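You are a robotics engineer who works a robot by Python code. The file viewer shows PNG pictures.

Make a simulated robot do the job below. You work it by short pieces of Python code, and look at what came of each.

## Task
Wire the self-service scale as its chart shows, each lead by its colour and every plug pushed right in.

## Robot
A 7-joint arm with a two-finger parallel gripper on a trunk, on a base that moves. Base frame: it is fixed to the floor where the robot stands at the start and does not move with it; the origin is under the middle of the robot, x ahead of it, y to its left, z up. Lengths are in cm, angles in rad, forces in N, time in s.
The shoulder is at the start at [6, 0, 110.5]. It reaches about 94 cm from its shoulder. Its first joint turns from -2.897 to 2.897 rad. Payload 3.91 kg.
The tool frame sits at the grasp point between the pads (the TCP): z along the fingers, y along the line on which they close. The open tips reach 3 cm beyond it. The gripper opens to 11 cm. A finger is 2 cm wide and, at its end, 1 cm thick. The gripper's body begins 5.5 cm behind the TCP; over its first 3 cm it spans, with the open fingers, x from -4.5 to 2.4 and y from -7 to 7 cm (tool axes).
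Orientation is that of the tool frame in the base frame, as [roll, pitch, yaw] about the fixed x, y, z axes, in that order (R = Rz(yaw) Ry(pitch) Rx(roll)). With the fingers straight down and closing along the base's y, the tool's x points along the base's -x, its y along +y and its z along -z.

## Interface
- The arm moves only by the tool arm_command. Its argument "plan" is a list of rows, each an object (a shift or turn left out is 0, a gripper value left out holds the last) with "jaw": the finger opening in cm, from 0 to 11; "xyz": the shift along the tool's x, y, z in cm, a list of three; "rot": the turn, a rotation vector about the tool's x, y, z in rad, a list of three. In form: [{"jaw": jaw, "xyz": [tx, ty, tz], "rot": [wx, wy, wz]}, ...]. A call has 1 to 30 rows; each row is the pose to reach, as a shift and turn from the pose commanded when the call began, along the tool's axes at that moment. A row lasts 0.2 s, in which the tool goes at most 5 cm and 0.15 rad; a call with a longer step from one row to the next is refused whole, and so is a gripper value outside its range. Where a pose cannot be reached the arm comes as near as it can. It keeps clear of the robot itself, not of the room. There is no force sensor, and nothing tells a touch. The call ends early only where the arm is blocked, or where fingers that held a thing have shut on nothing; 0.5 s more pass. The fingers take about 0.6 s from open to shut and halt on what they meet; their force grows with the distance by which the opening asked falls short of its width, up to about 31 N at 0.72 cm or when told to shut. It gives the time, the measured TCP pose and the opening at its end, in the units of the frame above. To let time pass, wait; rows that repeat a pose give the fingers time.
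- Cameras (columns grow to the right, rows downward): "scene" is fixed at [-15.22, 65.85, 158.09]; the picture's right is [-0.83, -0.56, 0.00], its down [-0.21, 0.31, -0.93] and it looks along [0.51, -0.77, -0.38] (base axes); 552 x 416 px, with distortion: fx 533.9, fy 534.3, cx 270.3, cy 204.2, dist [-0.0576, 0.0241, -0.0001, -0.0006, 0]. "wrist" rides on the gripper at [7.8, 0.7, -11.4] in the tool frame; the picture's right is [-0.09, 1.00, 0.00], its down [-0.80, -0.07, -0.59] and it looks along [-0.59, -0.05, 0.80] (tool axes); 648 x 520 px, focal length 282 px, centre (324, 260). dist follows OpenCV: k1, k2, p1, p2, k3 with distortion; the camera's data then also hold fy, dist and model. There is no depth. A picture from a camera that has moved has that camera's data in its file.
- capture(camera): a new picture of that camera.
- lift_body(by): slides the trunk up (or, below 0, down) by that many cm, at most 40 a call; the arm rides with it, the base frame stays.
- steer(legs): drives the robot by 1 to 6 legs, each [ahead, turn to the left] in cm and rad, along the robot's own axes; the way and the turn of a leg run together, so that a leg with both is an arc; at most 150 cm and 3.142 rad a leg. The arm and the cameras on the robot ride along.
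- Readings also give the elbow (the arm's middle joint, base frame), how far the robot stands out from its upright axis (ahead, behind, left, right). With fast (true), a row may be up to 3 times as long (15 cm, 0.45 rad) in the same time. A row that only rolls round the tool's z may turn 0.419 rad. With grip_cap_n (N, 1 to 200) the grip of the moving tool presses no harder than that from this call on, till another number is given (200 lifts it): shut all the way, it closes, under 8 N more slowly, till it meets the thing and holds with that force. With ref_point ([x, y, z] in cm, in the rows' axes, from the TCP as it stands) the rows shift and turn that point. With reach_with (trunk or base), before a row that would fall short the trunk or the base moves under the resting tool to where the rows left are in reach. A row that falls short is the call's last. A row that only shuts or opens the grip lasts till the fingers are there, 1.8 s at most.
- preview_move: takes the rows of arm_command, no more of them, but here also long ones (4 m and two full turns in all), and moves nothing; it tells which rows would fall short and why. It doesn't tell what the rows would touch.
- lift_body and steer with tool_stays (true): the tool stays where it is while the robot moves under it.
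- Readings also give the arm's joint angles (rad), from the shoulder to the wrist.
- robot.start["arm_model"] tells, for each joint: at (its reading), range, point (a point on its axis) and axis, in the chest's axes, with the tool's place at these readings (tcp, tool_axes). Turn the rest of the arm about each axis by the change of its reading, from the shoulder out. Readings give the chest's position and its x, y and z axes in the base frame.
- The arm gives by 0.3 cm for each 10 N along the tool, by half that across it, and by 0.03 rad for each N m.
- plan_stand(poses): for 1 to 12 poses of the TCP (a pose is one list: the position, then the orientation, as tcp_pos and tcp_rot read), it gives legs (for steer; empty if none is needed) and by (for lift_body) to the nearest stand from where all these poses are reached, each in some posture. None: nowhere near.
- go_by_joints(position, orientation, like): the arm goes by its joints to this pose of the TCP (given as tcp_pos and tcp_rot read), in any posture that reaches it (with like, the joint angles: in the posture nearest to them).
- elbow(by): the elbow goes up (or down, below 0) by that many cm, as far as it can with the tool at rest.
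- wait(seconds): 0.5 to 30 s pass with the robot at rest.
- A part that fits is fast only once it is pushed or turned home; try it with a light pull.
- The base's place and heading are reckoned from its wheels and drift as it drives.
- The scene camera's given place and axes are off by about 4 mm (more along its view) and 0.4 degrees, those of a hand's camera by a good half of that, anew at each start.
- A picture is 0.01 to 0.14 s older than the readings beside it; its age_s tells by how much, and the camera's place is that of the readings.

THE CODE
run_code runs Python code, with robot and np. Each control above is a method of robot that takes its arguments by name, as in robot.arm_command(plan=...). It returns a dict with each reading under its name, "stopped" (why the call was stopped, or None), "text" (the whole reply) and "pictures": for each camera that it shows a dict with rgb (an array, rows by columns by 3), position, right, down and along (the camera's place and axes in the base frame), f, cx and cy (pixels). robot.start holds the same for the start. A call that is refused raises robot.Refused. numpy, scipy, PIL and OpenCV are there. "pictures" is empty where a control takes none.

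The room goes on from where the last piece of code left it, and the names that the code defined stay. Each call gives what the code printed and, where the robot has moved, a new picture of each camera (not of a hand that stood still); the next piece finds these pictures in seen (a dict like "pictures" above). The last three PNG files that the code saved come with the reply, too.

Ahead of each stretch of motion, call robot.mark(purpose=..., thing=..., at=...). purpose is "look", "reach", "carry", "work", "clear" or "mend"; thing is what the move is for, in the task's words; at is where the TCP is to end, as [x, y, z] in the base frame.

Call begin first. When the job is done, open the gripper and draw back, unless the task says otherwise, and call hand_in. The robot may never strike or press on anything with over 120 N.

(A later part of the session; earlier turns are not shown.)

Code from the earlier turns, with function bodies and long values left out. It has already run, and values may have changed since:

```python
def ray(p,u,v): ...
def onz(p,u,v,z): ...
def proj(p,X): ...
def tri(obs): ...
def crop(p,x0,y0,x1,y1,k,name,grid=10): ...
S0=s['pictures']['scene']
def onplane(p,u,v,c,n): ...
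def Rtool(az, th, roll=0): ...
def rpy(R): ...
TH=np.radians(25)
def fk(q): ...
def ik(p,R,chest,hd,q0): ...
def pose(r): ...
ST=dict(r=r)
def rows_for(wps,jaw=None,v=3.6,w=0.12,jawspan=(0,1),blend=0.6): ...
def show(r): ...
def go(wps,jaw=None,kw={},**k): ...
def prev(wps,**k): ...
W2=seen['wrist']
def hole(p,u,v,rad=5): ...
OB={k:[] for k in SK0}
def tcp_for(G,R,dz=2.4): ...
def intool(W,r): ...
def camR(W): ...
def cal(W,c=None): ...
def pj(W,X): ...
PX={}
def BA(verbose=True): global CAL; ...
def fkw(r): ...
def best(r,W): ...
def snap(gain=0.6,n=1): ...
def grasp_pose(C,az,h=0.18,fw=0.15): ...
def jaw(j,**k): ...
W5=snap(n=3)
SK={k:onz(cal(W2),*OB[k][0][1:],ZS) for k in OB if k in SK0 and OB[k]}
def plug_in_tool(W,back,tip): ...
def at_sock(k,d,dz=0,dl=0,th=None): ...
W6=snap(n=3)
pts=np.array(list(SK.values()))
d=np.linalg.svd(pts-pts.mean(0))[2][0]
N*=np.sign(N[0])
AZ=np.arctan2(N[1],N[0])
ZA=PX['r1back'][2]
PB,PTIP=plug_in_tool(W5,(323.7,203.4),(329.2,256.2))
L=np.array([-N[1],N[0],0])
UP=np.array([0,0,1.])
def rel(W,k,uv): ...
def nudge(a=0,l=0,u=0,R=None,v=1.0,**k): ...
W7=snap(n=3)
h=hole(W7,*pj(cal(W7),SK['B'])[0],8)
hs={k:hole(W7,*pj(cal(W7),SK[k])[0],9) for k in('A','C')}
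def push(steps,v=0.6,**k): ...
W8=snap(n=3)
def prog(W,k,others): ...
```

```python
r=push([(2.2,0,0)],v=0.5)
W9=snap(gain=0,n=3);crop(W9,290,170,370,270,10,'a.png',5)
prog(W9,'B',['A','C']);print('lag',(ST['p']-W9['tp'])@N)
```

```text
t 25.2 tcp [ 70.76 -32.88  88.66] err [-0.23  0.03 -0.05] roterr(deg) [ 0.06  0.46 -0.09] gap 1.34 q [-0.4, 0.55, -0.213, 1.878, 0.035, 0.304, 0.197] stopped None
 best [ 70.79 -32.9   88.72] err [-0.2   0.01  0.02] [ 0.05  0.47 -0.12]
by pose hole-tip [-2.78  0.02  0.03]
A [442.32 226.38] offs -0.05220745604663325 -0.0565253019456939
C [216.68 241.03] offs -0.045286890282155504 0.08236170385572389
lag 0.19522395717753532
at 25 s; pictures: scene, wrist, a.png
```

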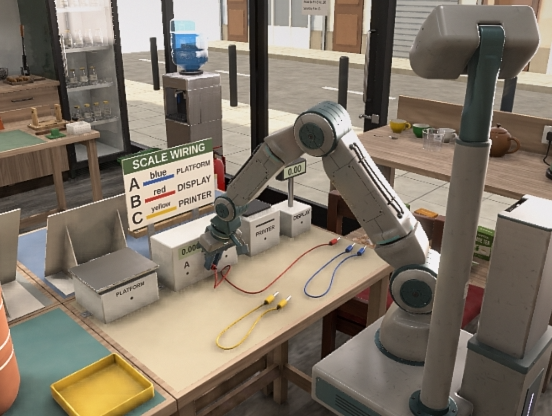

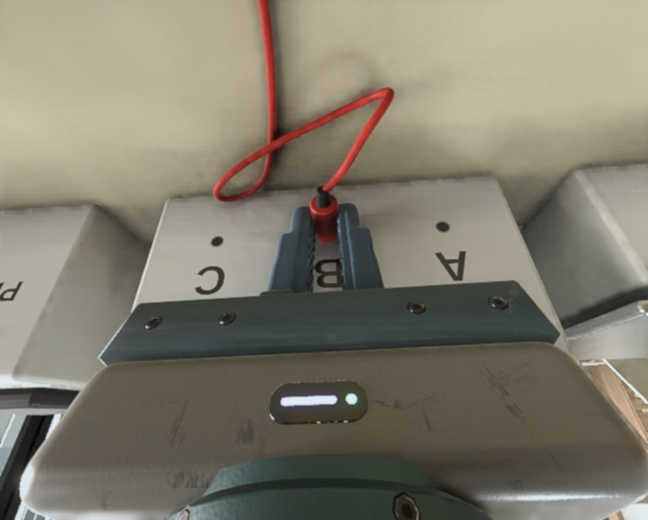

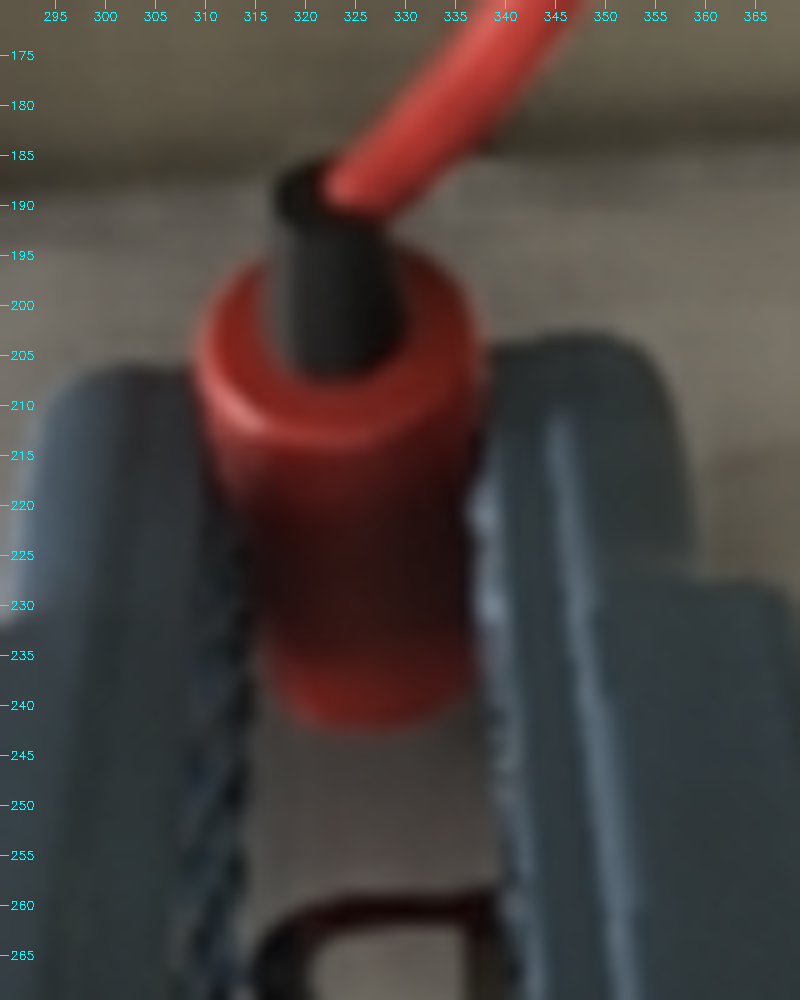

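```python
r=push([(0.2,0,0)])
W10=snap(gain=0,n=3);crop(W10,290,170,370,270,10,'a.png',5)
prog(W10,'B',['A','C']);print('lag',(ST['p']-W10['tp'])@N)
```

```text
t 25.7 tcp [ 71.01 -32.81  88.79] err [-0.18  0.13  0.08] roterr(deg) [-0.02  0.59 -0.2 ] gap 1.34 q [-0.401, 0.553, -0.215, 1.873, 0.035, 0.309, 0.199] stopped None
 best [ 71.   -32.85  88.77] err [-0.19  0.09  0.07] [-0.01  0.61 -0.24]
by pose hole-tip [-2.97 -0.04 -0.01]
A [442.93 225.11] offs 0.06994861599589891 0.037820434690028104
C [215.9 240. ] offs 0.08846703407822214 0.11256905208114969
lag 0.2028085712761404
at 26 s; pictures: scene, wrist, a.png
```

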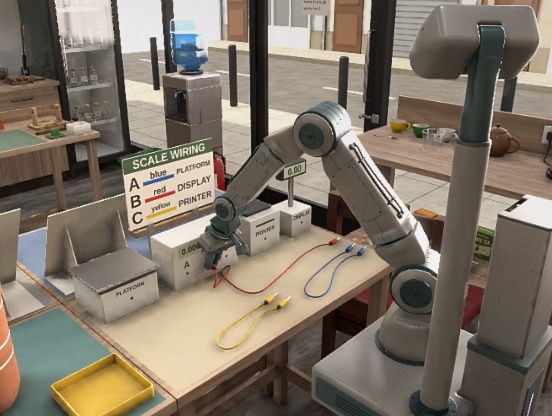

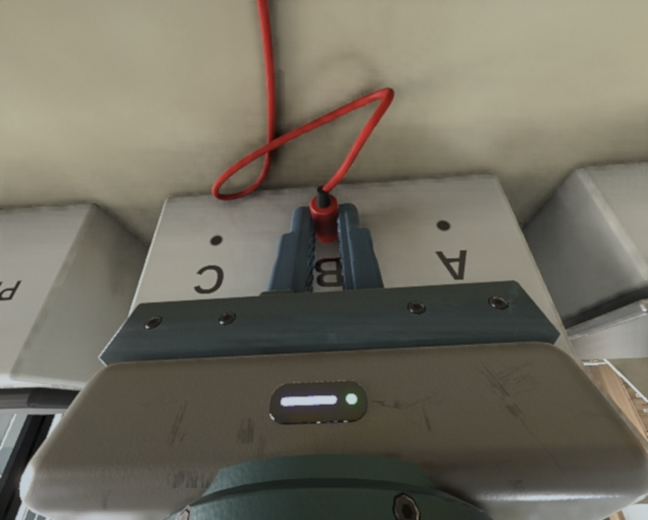

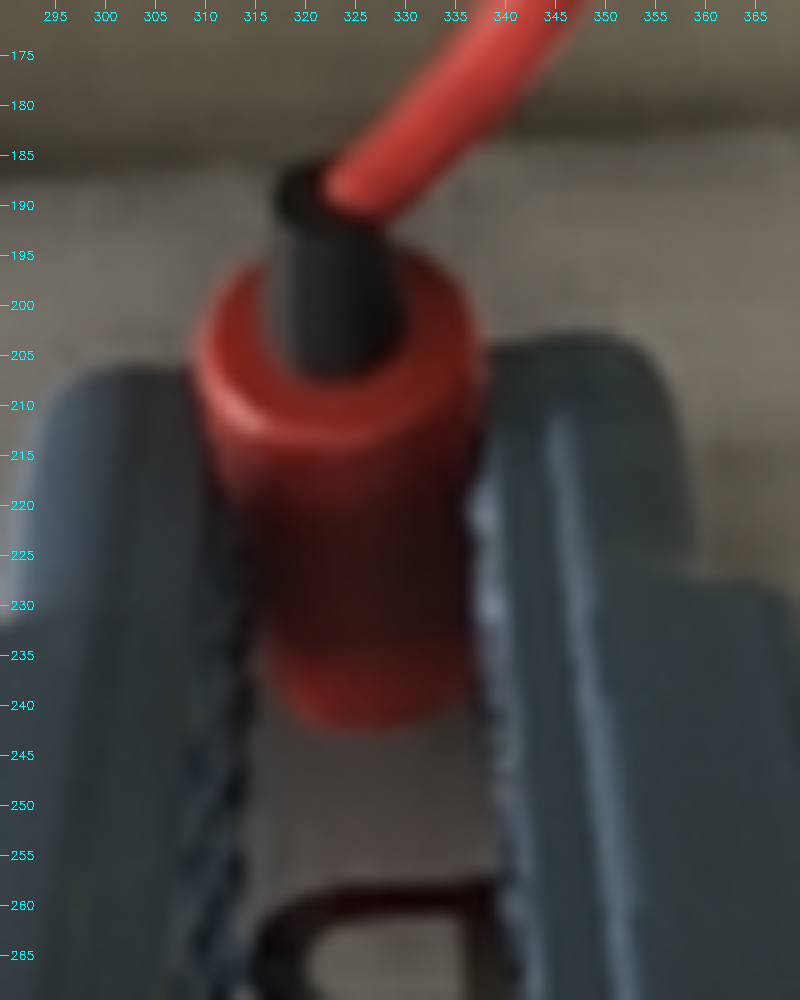

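```python
r=push([(0.25,0,0)])
W11=snap(gain=0,n=3);crop(W11,290,170,370,270,10,'a.png',5)
prog(W11,'B',['A','C']);print('lag',(ST['p']-W11['tp'])@N)
```

```text
t 26.1 tcp [ 71.02 -32.82  88.81] err [-0.41  0.17  0.1 ] roterr(deg) [-0.03  0.82 -0.22] gap 1.34 q [-0.398, 0.555, -0.213, 1.868, 0.035, 0.316, 0.197] stopped None
 best [ 70.94 -32.87  88.77] err [-0.49  0.12  0.06] [-0.01  0.84 -0.21]
by pose hole-tip [-2.9  -0.02  0.02]
A [443.11 224.65] offs -0.0721424271982519 -0.006784624179354347
C [215.66 239.52] offs -0.04073743035949264 0.10113038277180056
lag 0.5033922641754458
at 26 s; pictures: scene, wrist, a.png
```

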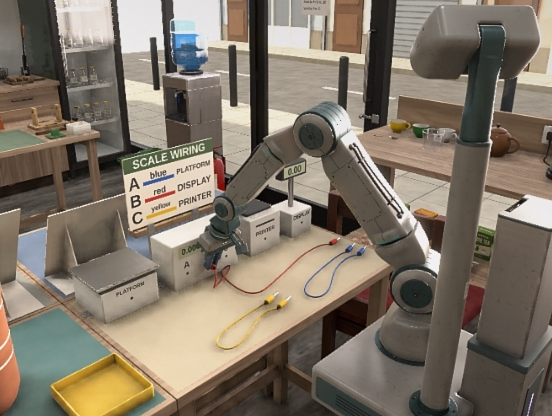

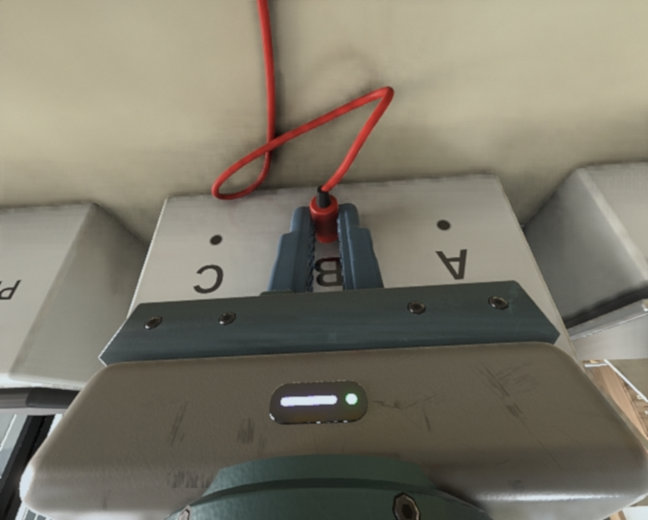

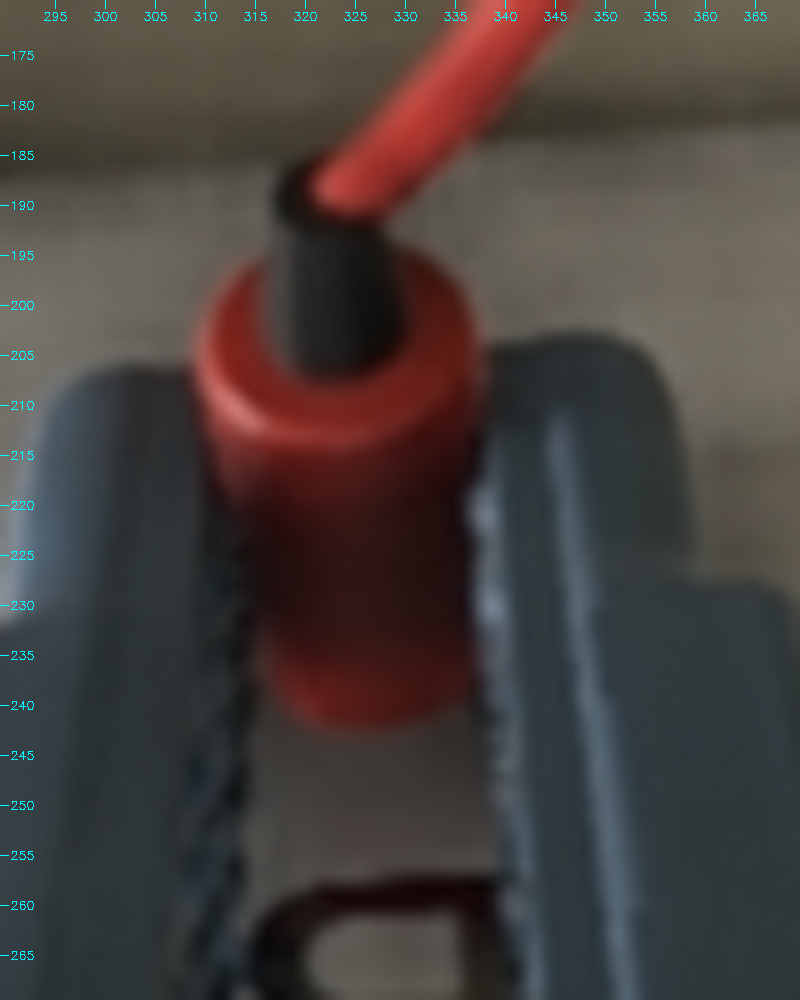

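```python
r=push([(-0.58,0,0)],v=0.3)
W12=snap(gain=0,n=3);crop(W12,290,170,370,270,10,'a.png',5)
prog(W12,'B',['A','C']);print('lag',(ST['p']-W12['tp'])@N)
```

```text
t 27.0 tcp [ 71.   -32.82  88.79] err [0.14 0.06 0.08] roterr(deg) [-0.13  0.26 -0.05] gap 1.34 q [-0.403, 0.548, -0.216, 1.881, 0.033, 0.297, 0.199] stopped None
 best [ 70.93 -32.85  88.82] err [0.07 0.03 0.12] [-0.06  0.21 -0.12]
by pose hole-tip [-2.92 -0.04 -0.1 ]
A [443.06 224.52] offs 0.04499796028394589 0.06590488886537915
C [215.63 239.51] offs 0.09058880741240953 0.06267645812945953
lag -0.059679900234899386
at 27 s; pictures: scene, wrist, a.png
```

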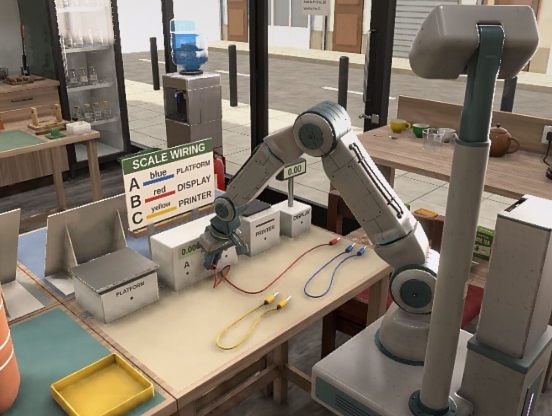

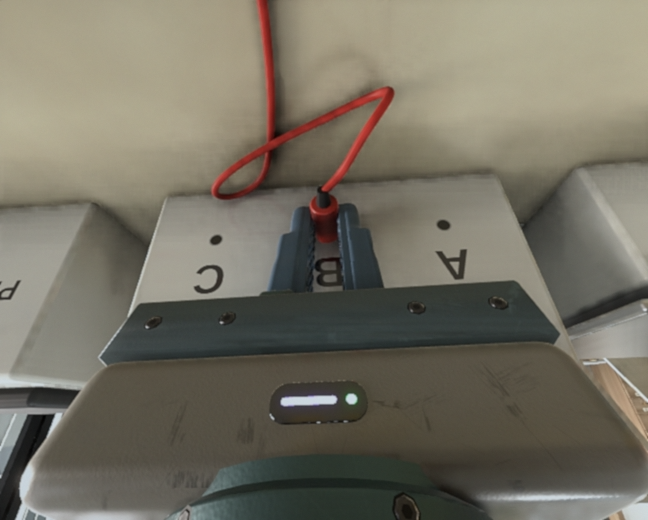

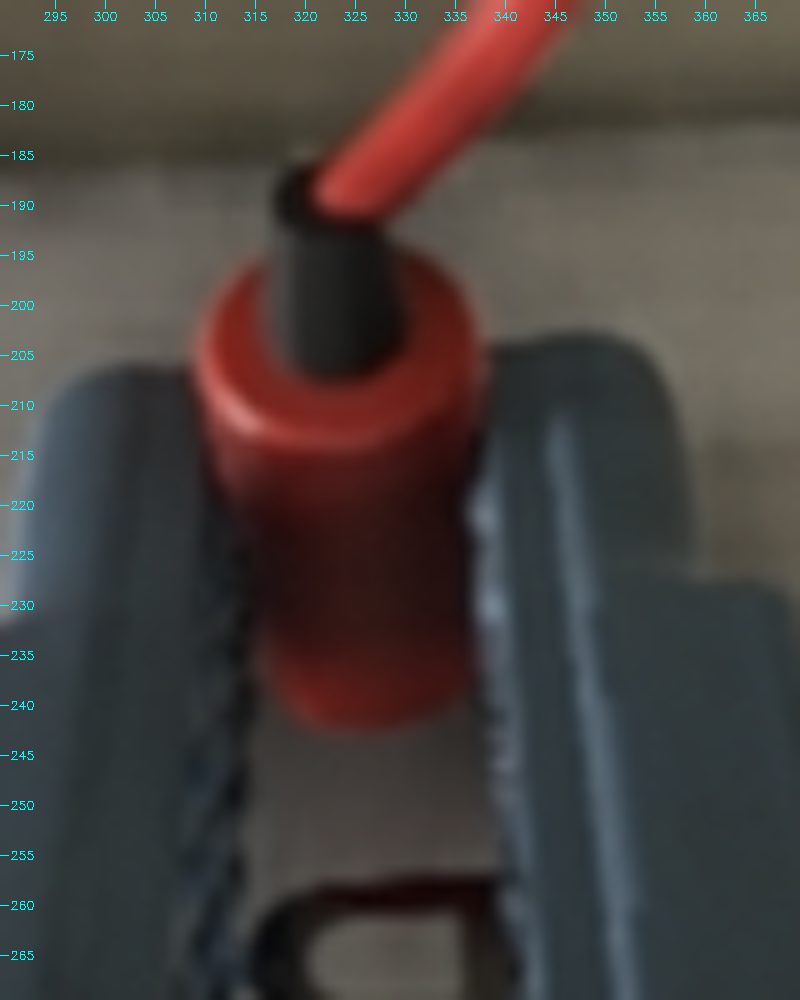

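```python
C=(PX['r2back']+PX['r2front'])/2;az=np.radians(-96);gp=grasp_pose(C,az,h=0.16)
def release_to(thing,gp,mids,above=2.5,j=2.8):
    p0,R0=ST['p'],ST['R'];out=p0-5*R0[:,2]
    robot.mark(purpose="clear",thing="plug just pushed in",at=out.tolist())
    jaw(j)
    robot.mark(purpose="reach",thing=thing,at=gp[0].tolist())
    return go([(out,R0)]+mids+[(gp[0]+[0,0,above+3],gp[1]),(gp[0]+[0,0,above],gp[1])])
r=release_to("red lead's second plug",gp,[(np.array([60,-48,96.]),Rtool(np.radians(-48),TH))])
W13=snap(n=2);crop(W13,270,140,390,260,8,'a.png')
print(pj(cal(W13),[PX['r2back'],PX['r2front']]))
def scene(n=3):
    Ws=[robot.capture(camera='scene')['pictures']['scene'] for _ in range(n)];W=dict(Ws[-1]);W['rgb']=np.mean([w['rgb'] for w in Ws],0).round().astype(np.uint8);return W
crop(scene(),150,210,330,330,7,'b.png')
```

```text
t 27.5 tcp [ 70.97 -32.76  88.75] err [0.11 0.12 0.04] roterr(deg) [-0.13  0.26 -0.05] gap 2.82 q [-0.405, 0.552, -0.216, 1.878, 0.033, 0.298, 0.201] stopped None
t 31.2 tcp [ 54.04 -70.56  87.86] err [ 0.04  0.3  -0.02] roterr(deg) [ 0.15  0.17 -0.21] gap 2.82 q [-0.14, 0.719, -0.759, 1.831, 0.185, 0.529, 0.916] stopped None
 best [ 54.07 -70.63  87.99] err [0.06 0.23 0.12] [ 0.17  0.13 -0.18]
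[[321.91 172.02]
 [325.53 205.08]]
at 31 s; pictures: scene, wrist, a.png, b.png
```

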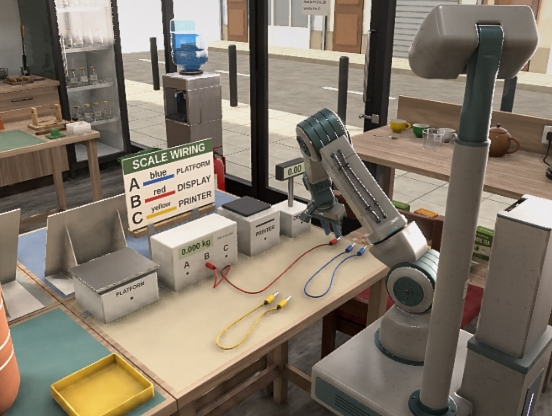

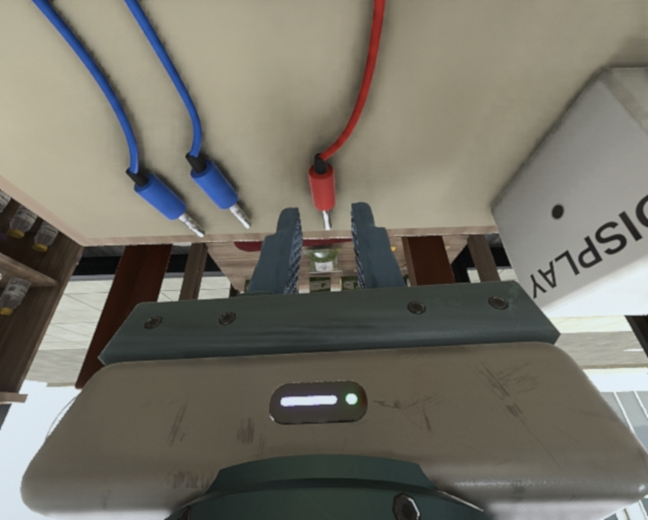

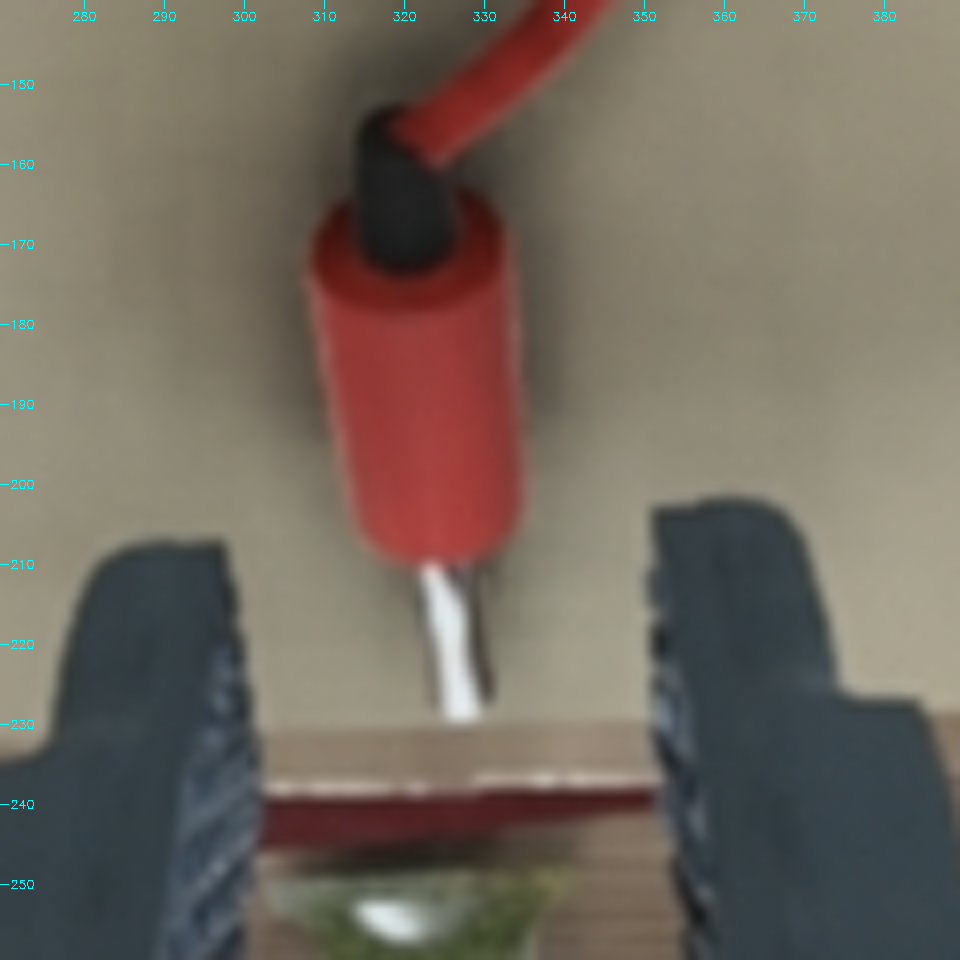

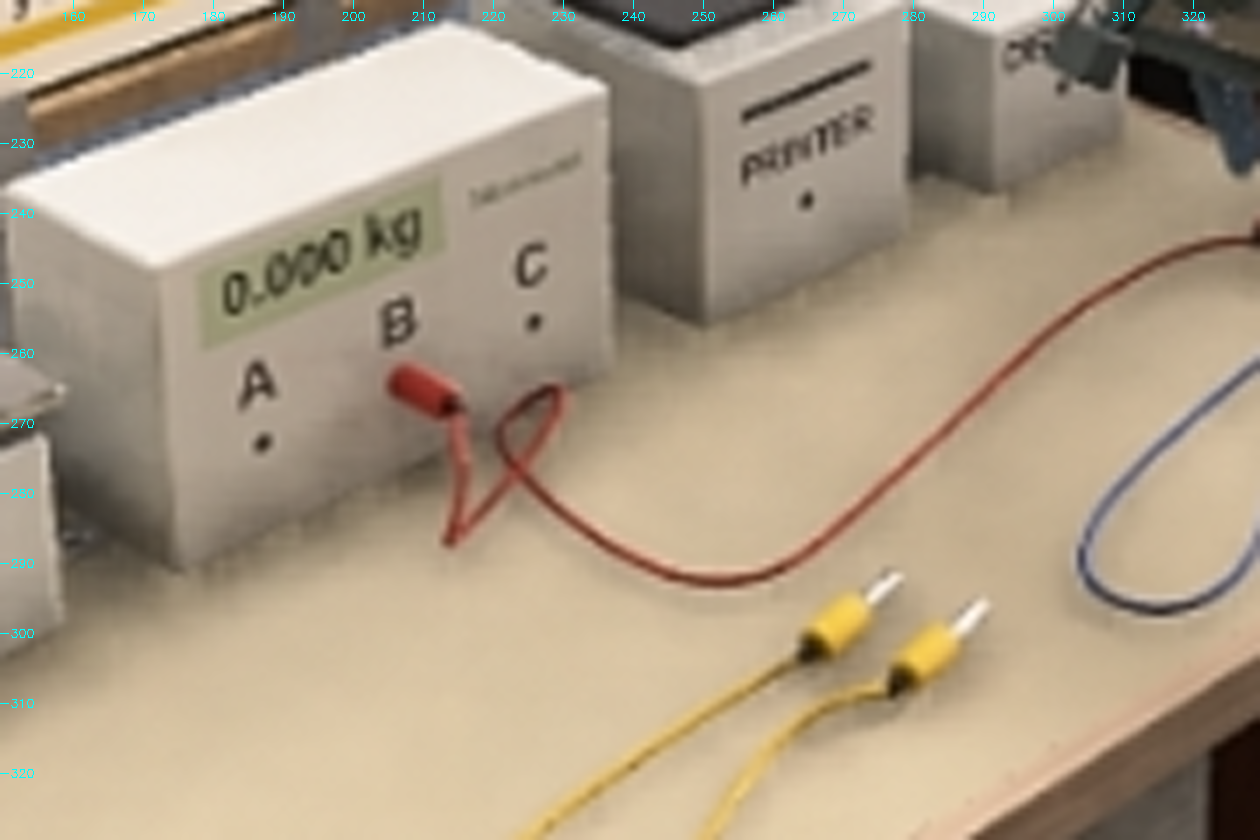

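```python
def pick(W,back,tip,h=0.17):
    b=onz(cal(W),*back,ZA);t=onz(cal(W),*tip,ZA);d=t-b;print('len',np.linalg.norm(d));d/=np.linalg.norm(d)
    az=np.arctan2(d[1],d[0]);C=b+1.48*d;print(C,np.degrees(az));gp=grasp_pose(C,az,h=h)
    go([gp],v=1.5);jaw(0)
    W=snap(n=3);crop(W,290,175,370,275,10,'a.png',5);return W
h=hole(W13,557.5,212,11);OB['DISPLAY'].append((W13,*h));print(h,pj(cal(W13),SK['DISPLAY']))
W14=pick(W13,(320.6,170.4),(327.5,227))
```

```text
(np.float64(557.2555565255348), np.float64(211.29726756874726)) [[556.72 213.38]]
len 5.635188347551252
[ 53.85 -71.84  82.82] -95.83976795763706
t 32.1 tcp [ 54.14 -70.8   85.35] err [ 0.18 -0.08 -0.02] roterr(deg) [ 0.04  0.18 -0.31] gap 2.82 q [-0.112, 0.764, -0.724, 1.84, 0.208, 0.475, 0.913] stopped None
t 32.7 tcp [ 54.02 -70.81  85.36] err [ 0.06 -0.09 -0.01] roterr(deg) [0.16 0.22 0.18] gap 1.37 q [-0.11, 0.759, -0.723, 1.843, 0.204, 0.469, 0.904] stopped None
 best [ 54.04 -70.82  85.39] err [ 0.08 -0.09  0.02] [0.14 0.17 0.22]
at 33 s; pictures: scene, wrist, a.png
```

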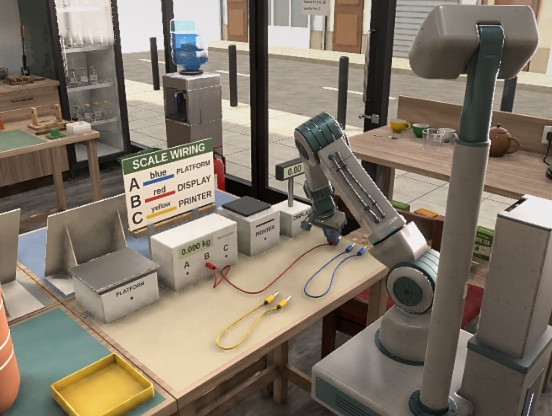

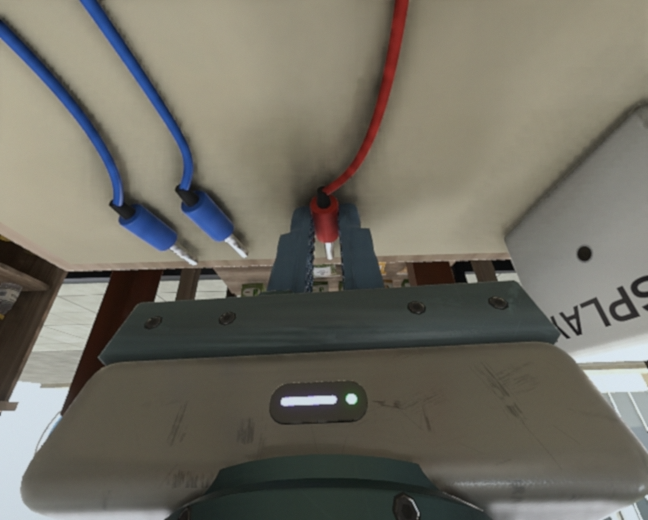

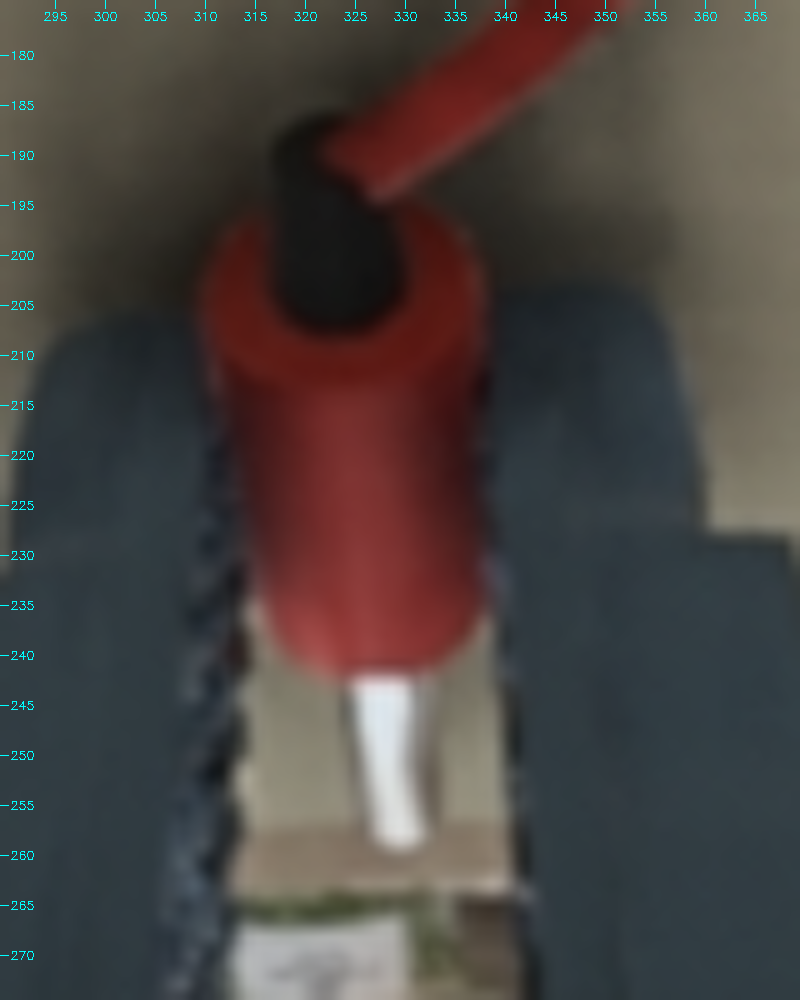

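```python
PT1=PTIP.copy()
PB,PTIP=plug_in_tool(W14,(323.8,203.5),(329.2,256.3));print(PB,PTIP,PT1)
h=hole(W14,584,254,13);OB['DISPLAY'].append((W14,*h))
p0,R0=ST['p'],ST['R']
wp=[(p0+[0,0,2.5],R0),at_sock('DISPLAY',3.5,0.3),at_sock('DISPLAY',1.4)]
prev(wp+[at_sock('DISPLAY',-3.4)])
robot.mark(purpose="carry",thing="red lead's second plug to the DISPLAY socket",at=at_sock('DISPLAY',-2.9)[0].tolist())
r=go(wp,v=2)
W15=snap(n=3);crop(W15,290,185,370,285,10,'a.png',5)
h=hole(W15,*pj(cal(W15),SK['DISPLAY'])[0],8);print(h);e=rel(W15,'DISPLAY',h)
```

```text
[1.46 0.03 2.16] [-3.7  -0.03  4.55] [-3.67 -0.02  4.51]
every row is in reach
t 36.4 tcp [ 59.66 -71.71  88.73] err [-0.02 -0.09 -0.03] roterr(deg) [-0.1  -0.08 -0.22] gap 1.37 q [0.885, 0.644, 0.401, 1.754, 0.017, 0.414, -0.621] stopped None
 best [ 59.6  -71.67  88.77] err [-0.08 -0.05  0.01] [-0.13 -0.15 -0.3 ]
(np.float64(333.27956147220044), np.float64(265.18579116613074))
hole-tip (ahead,left,up) [ 1.46  0.21 -0.03] hole [ 66.27 -72.69  86.19]
at 36 s; pictures: scene, wrist, a.png
```

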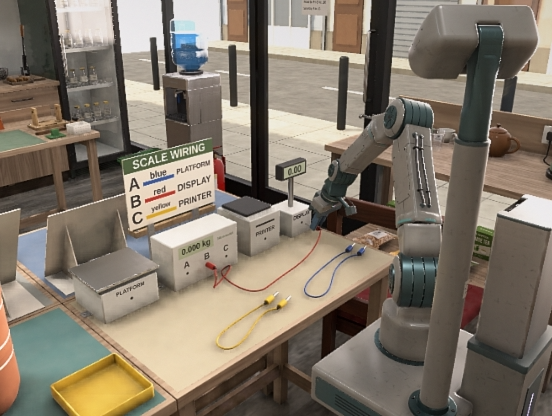

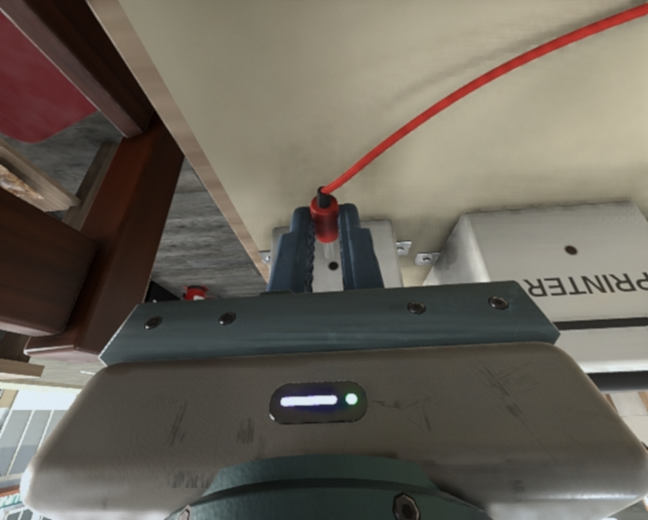

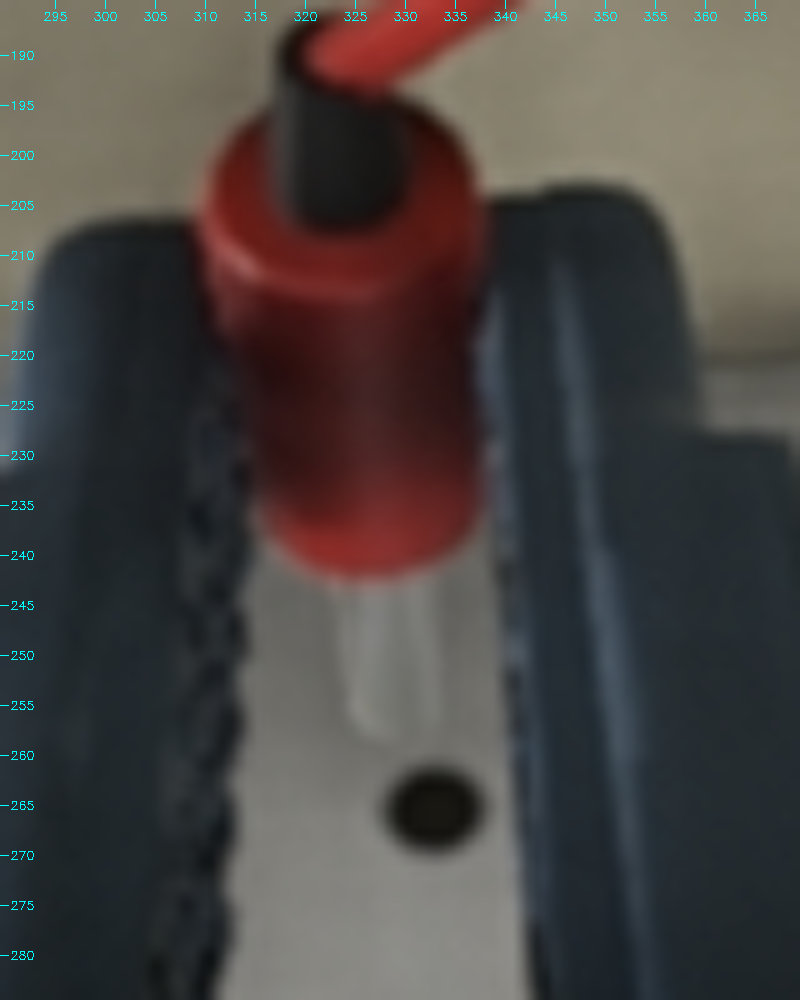

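```python
OB['DISPLAY'].append((W15,*h));OB['PRINTER'].append((W15,*hole(W15,571,250,11)))
robot.mark(purpose="work",thing="push red plug into the DISPLAY socket",at=at_sock('DISPLAY',-2.9)[0].tolist())
r=push([(0.85,0.22,0)])
W16=snap(n=3);crop(W16,300,225,360,285,14,'a.png',5)
def via(W,k,Wref,href,o,horef):
    # where the socket is, judged from a neighbour's shift between two pictures
    h=hole(W,*pj(cal(W),SK[o])[0],11)
    H=onplane(cal(Wref),*href,SK[k],N)+onplane(cal(W),*h,SK[o],N)-onplane(cal(Wref),*horef,SK[o],N)
    e=H-W['tp']-W['tR']@PTIP;print('via',o,np.array(h),np.array([e@N,e@L,e[2]]),pj(cal(W),H));return e
e=via(W16,'DISPLAY',W15,h,'PRINTER',OB['PRINTER'][-1][1:])
```

```text
t 37.3 tcp [ 60.44 -71.75  88.72] err [-0.06 -0.17 -0.05] roterr(deg) [-0.12  0.03 -0.09] gap 1.37 q [0.864, 0.656, 0.389, 1.73, 0.012, 0.422, -0.607] stopped None
 best [ 60.43 -71.73  88.73] err [-0.08 -0.15 -0.04] [-0.12 -0.03 -0.17]
via PRINTER [578.29 244.63] [0.64 0.14 0.03] [[331.69 260.78]]
at 37 s; pictures: scene, wrist, a.png
```

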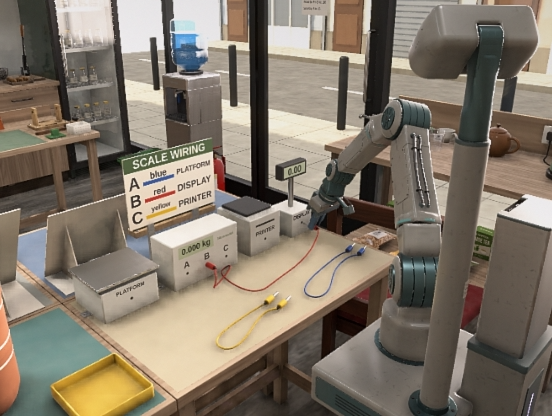

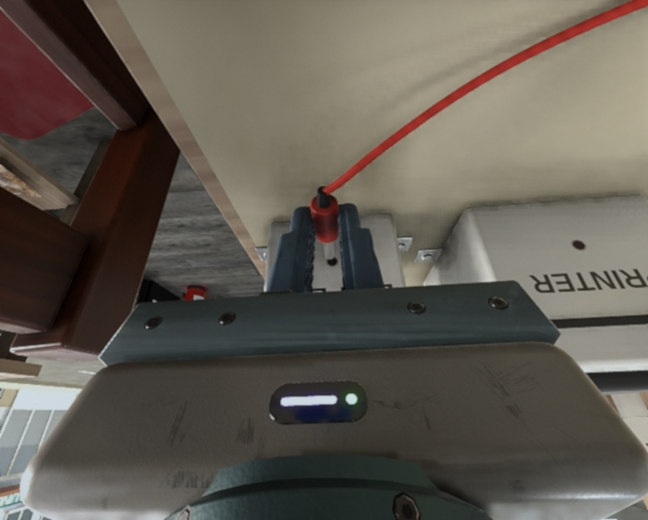

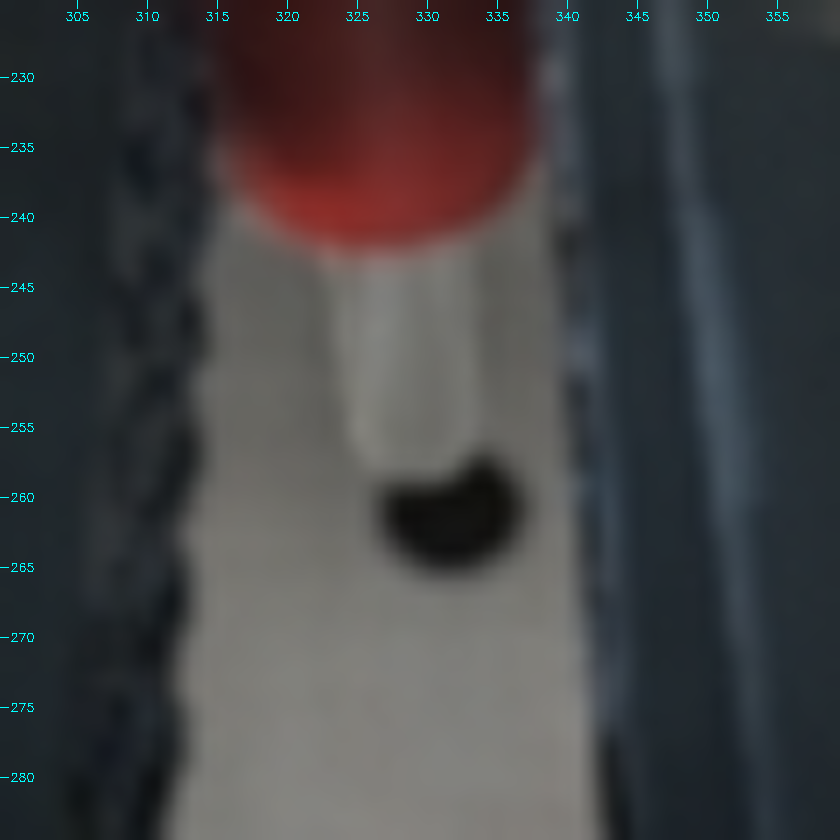

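```python
r=push([(0.25,0.16,0.04),(1.45,0.16,0.04)],v=0.5)
W17=snap(n=3);crop(W17,290,180,370,280,10,'a.png',5)
e=via(W17,'DISPLAY',W15,h,'PRINTER',OB['PRINTER'][-1][1:])
```

```text
t 38.6 tcp [ 61.92 -71.74  88.71] err [ 0.01  0.03 -0.07] roterr(deg) [ 0.01 -0.19 -0.  ] gap 1.37 q [0.829, 0.677, 0.375, 1.682, 0.007, 0.438, -0.585] stopped None
 best [ 61.95 -71.78  88.75] err [ 0.04 -0.02 -0.03] [-0.02 -0.23 -0.11]
via PRINTER [592.46 230.82] [-0.88  0.02 -0.07] [[328.63 249.11]]
at 39 s; pictures: scene, wrist, a.png
```

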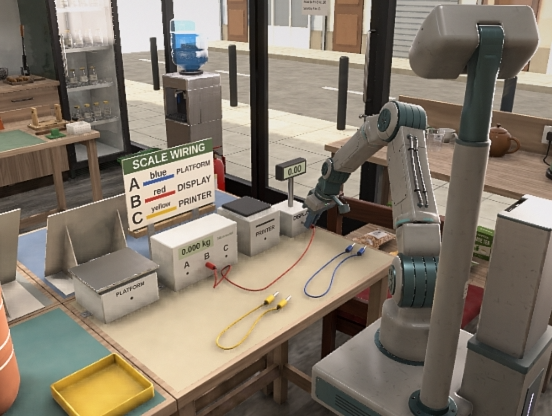

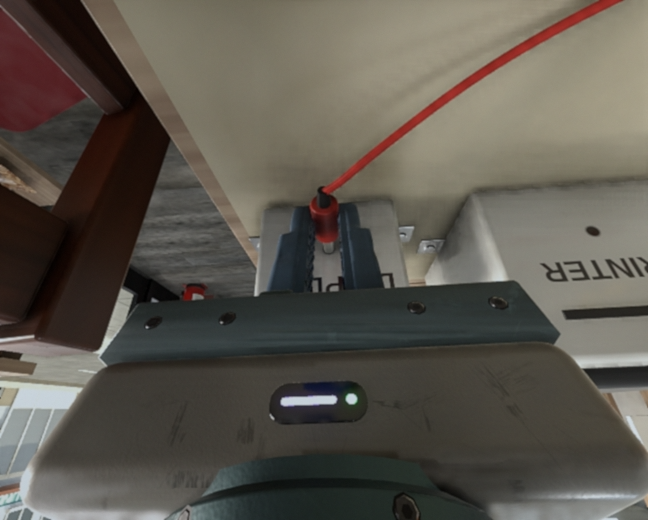

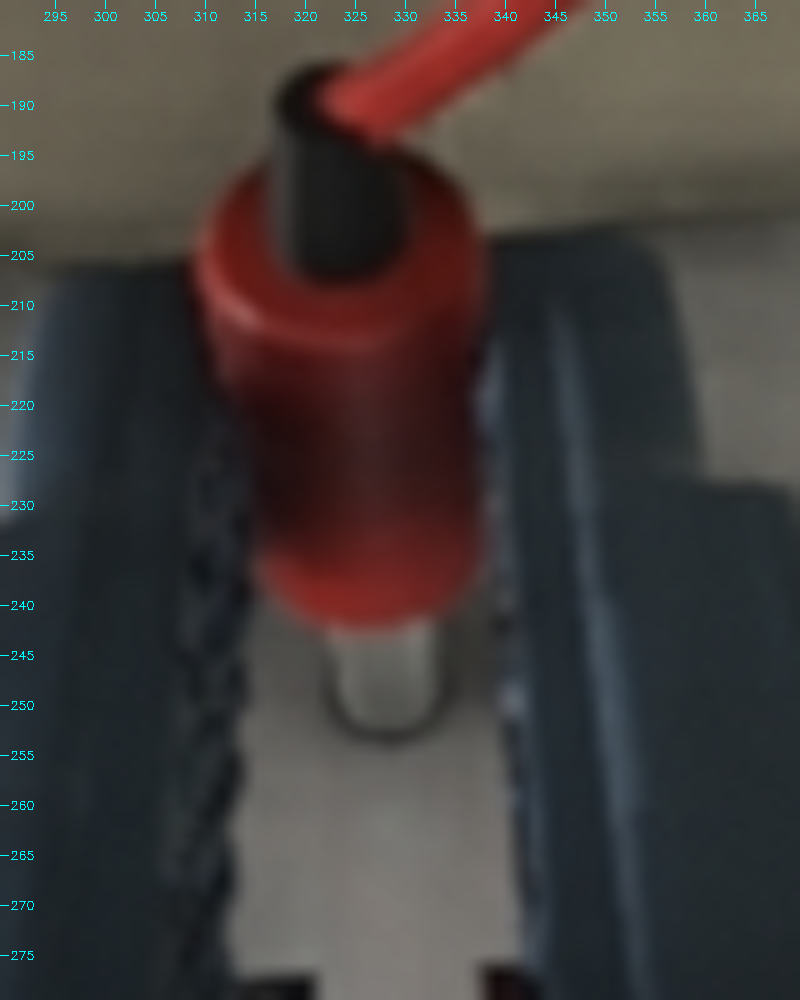

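```python
r=push([(2.6,0,-0.03)],v=0.5)
W18=snap(gain=0,n=3);crop(W18,290,170,370,270,10,'a.png',5)
e=via(W18,'DISPLAY',W15,h,'PRINTER',OB['PRINTER'][-1][1:]);print('lag',(ST['p']-W18['tp'])@N)
```

```text
t 40.3 tcp [ 64.05 -72.21  88.72] err [-0.45  0.02 -0.01] roterr(deg) [-0.02  0.59 -0.07] gap 1.37 q [0.771, 0.71, 0.34, 1.604, -0.007, 0.482, -0.548] stopped None
 best [ 64.01 -72.18  88.79] err [-0.49  0.05  0.06] [-0.01  0.57 -0.16]
via PRINTER [619.17 210.74] [-2.95 -0.02 -0.05] [[325.55 232.04]]
lag 0.48871496279126103
at 40 s; pictures: scene, wrist, a.png
```

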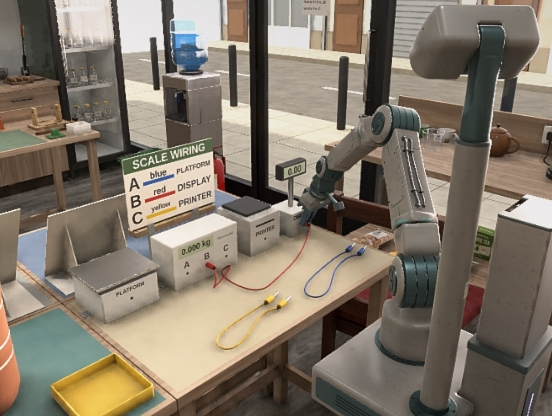

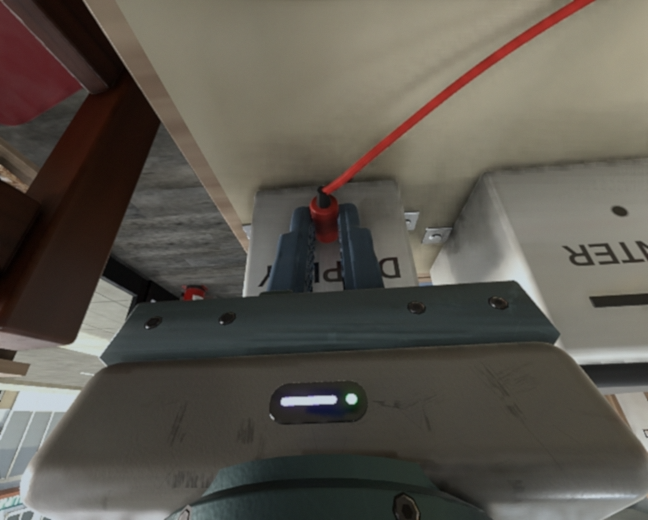

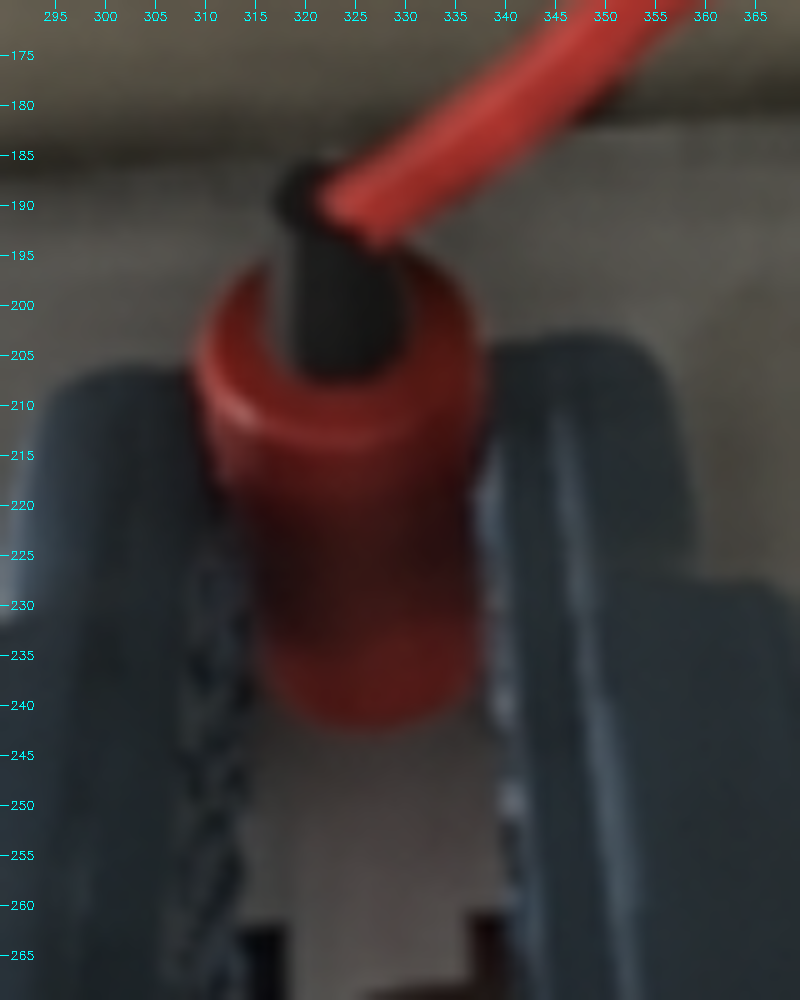

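```python
r=push([(-0.62,0,0)],v=0.3)
W19=snap(gain=0,n=3)
e=via(W19,'DISPLAY',W15,h,'PRINTER',OB['PRINTER'][-1][1:]);print('lag',(ST['p']-W19['tp'])@N)
BA(False);print(PX['r1back'])
for k,(t,f) in dict(y1=((582.7,107.3),(618.3,95.8)),y2=((599,70),(639.7,55.2))).items():
    t=onz(cal(W2),*t,ZA);f=onz(cal(W2),*f,ZA);d=t-f;print(k,t,f,np.linalg.norm(d),np.degrees(np.arctan2(d[1],d[0])));PX[k+'f']=f
```

```text
t 41.2 tcp [ 64.04 -72.19  88.69] err [ 0.15 -0.07 -0.04] roterr(deg) [-0.34  0.3  -0.3 ] gap 1.37 q [0.777, 0.705, 0.344, 1.616, -0.005, 0.466, -0.55] stopped None
 best [ 64.   -72.15  88.79] err [ 0.11 -0.04  0.05] [-0.3   0.19 -0.32]
via PRINTER [620.01 211.4 ] [-2.95 -0.05 -0.06] [[325.   232.25]]
lag -0.11490597179632579
A [ 74.37 -26.41  86.19] [0.16 0.07 0.07]
B [ 73.16 -33.32  86.2 ] [0.12 0.06 0.07]
C [ 71.94 -40.22  86.2 ] [0.1  0.06 0.06]
PRINTER [ 69.18 -55.97  86.2 ] [0.07 0.07 0.06]
DISPLAY [ 66.22 -72.7   86.2 ] [0.06 0.06 0.05]
CAL [-0.08  0.06 -0.19] [ 0.1   0.05 -0.23] [0.04 0.04 0.07] rms 0.70292673470342
[ 57.96 -70.88  82.8 ]
y1 [ 51.96 -36.68  82.82] [ 51.77 -33.85  82.82] 2.83291070934302 -86.04913747930108
y2 [ 48.18 -36.83  82.82] [ 47.95 -34.03  82.82] 2.811074648483012 -85.17469242828257
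at 41 s; pictures: scene, wrist
```

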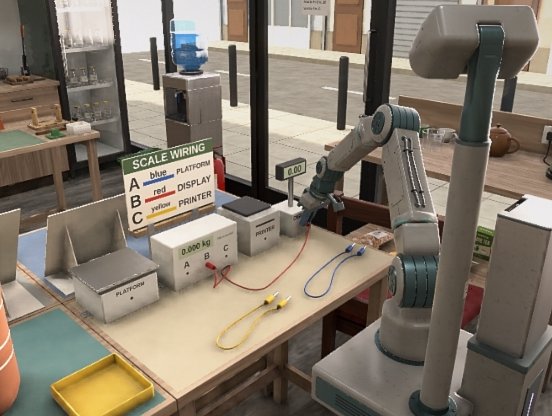

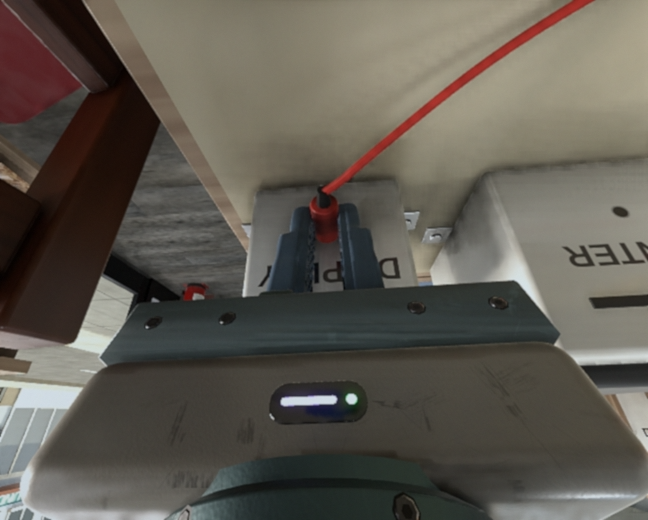

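```python
for k in SK: SK[k]=PX[k].copy()
ZA=82.81
print('red loop',tri([(cal(W9),219,196),(cal(W6),248,239),(S0,229.3,266)]))
az=np.radians(-85.7);C=PX['y1f']-1.48*np.array([np.cos(az),np.sin(az),0]);gp=grasp_pose(C,az,h=0.16)
mids=[(np.array([56,-55,94.]),Rtool(np.radians(-42),TH))]
prev(mids+[gp])
r=release_to("yellow lead's first plug",gp,mids)
W20=snap(n=2);crop(W20,230,130,390,250,7,'a.png')
crop(scene(),230,180,380,300,7,'b.png')
```

```text
red loop (array([ 69.11, -38.6 ,  84.58]), [0.5427631312704763, 0.28570445001294065, 0.40652853929574223])
every row is in reach
t 42.1 tcp [ 63.87 -72.03  88.68] err [-0.02  0.09 -0.05] roterr(deg) [0.12 0.51 0.29] gap 2.77 q [0.784, 0.709, 0.351, 1.613, -0.003, 0.478, -0.559] stopped None
t 45.6 tcp [ 51.44 -31.26  87.93] err [-0.13  0.    0.05] roterr(deg) [0.15 0.46 0.37] gap 2.77 q [-0.913, 0.415, -0.508, 2.222, -0.374, 0.67, 2.044] stopped None
 best [ 51.44 -31.16  88.01] err [-0.13  0.1   0.13] [0.11 0.47 0.36]
at 46 s; pictures: scene, wrist, a.png, b.png
```

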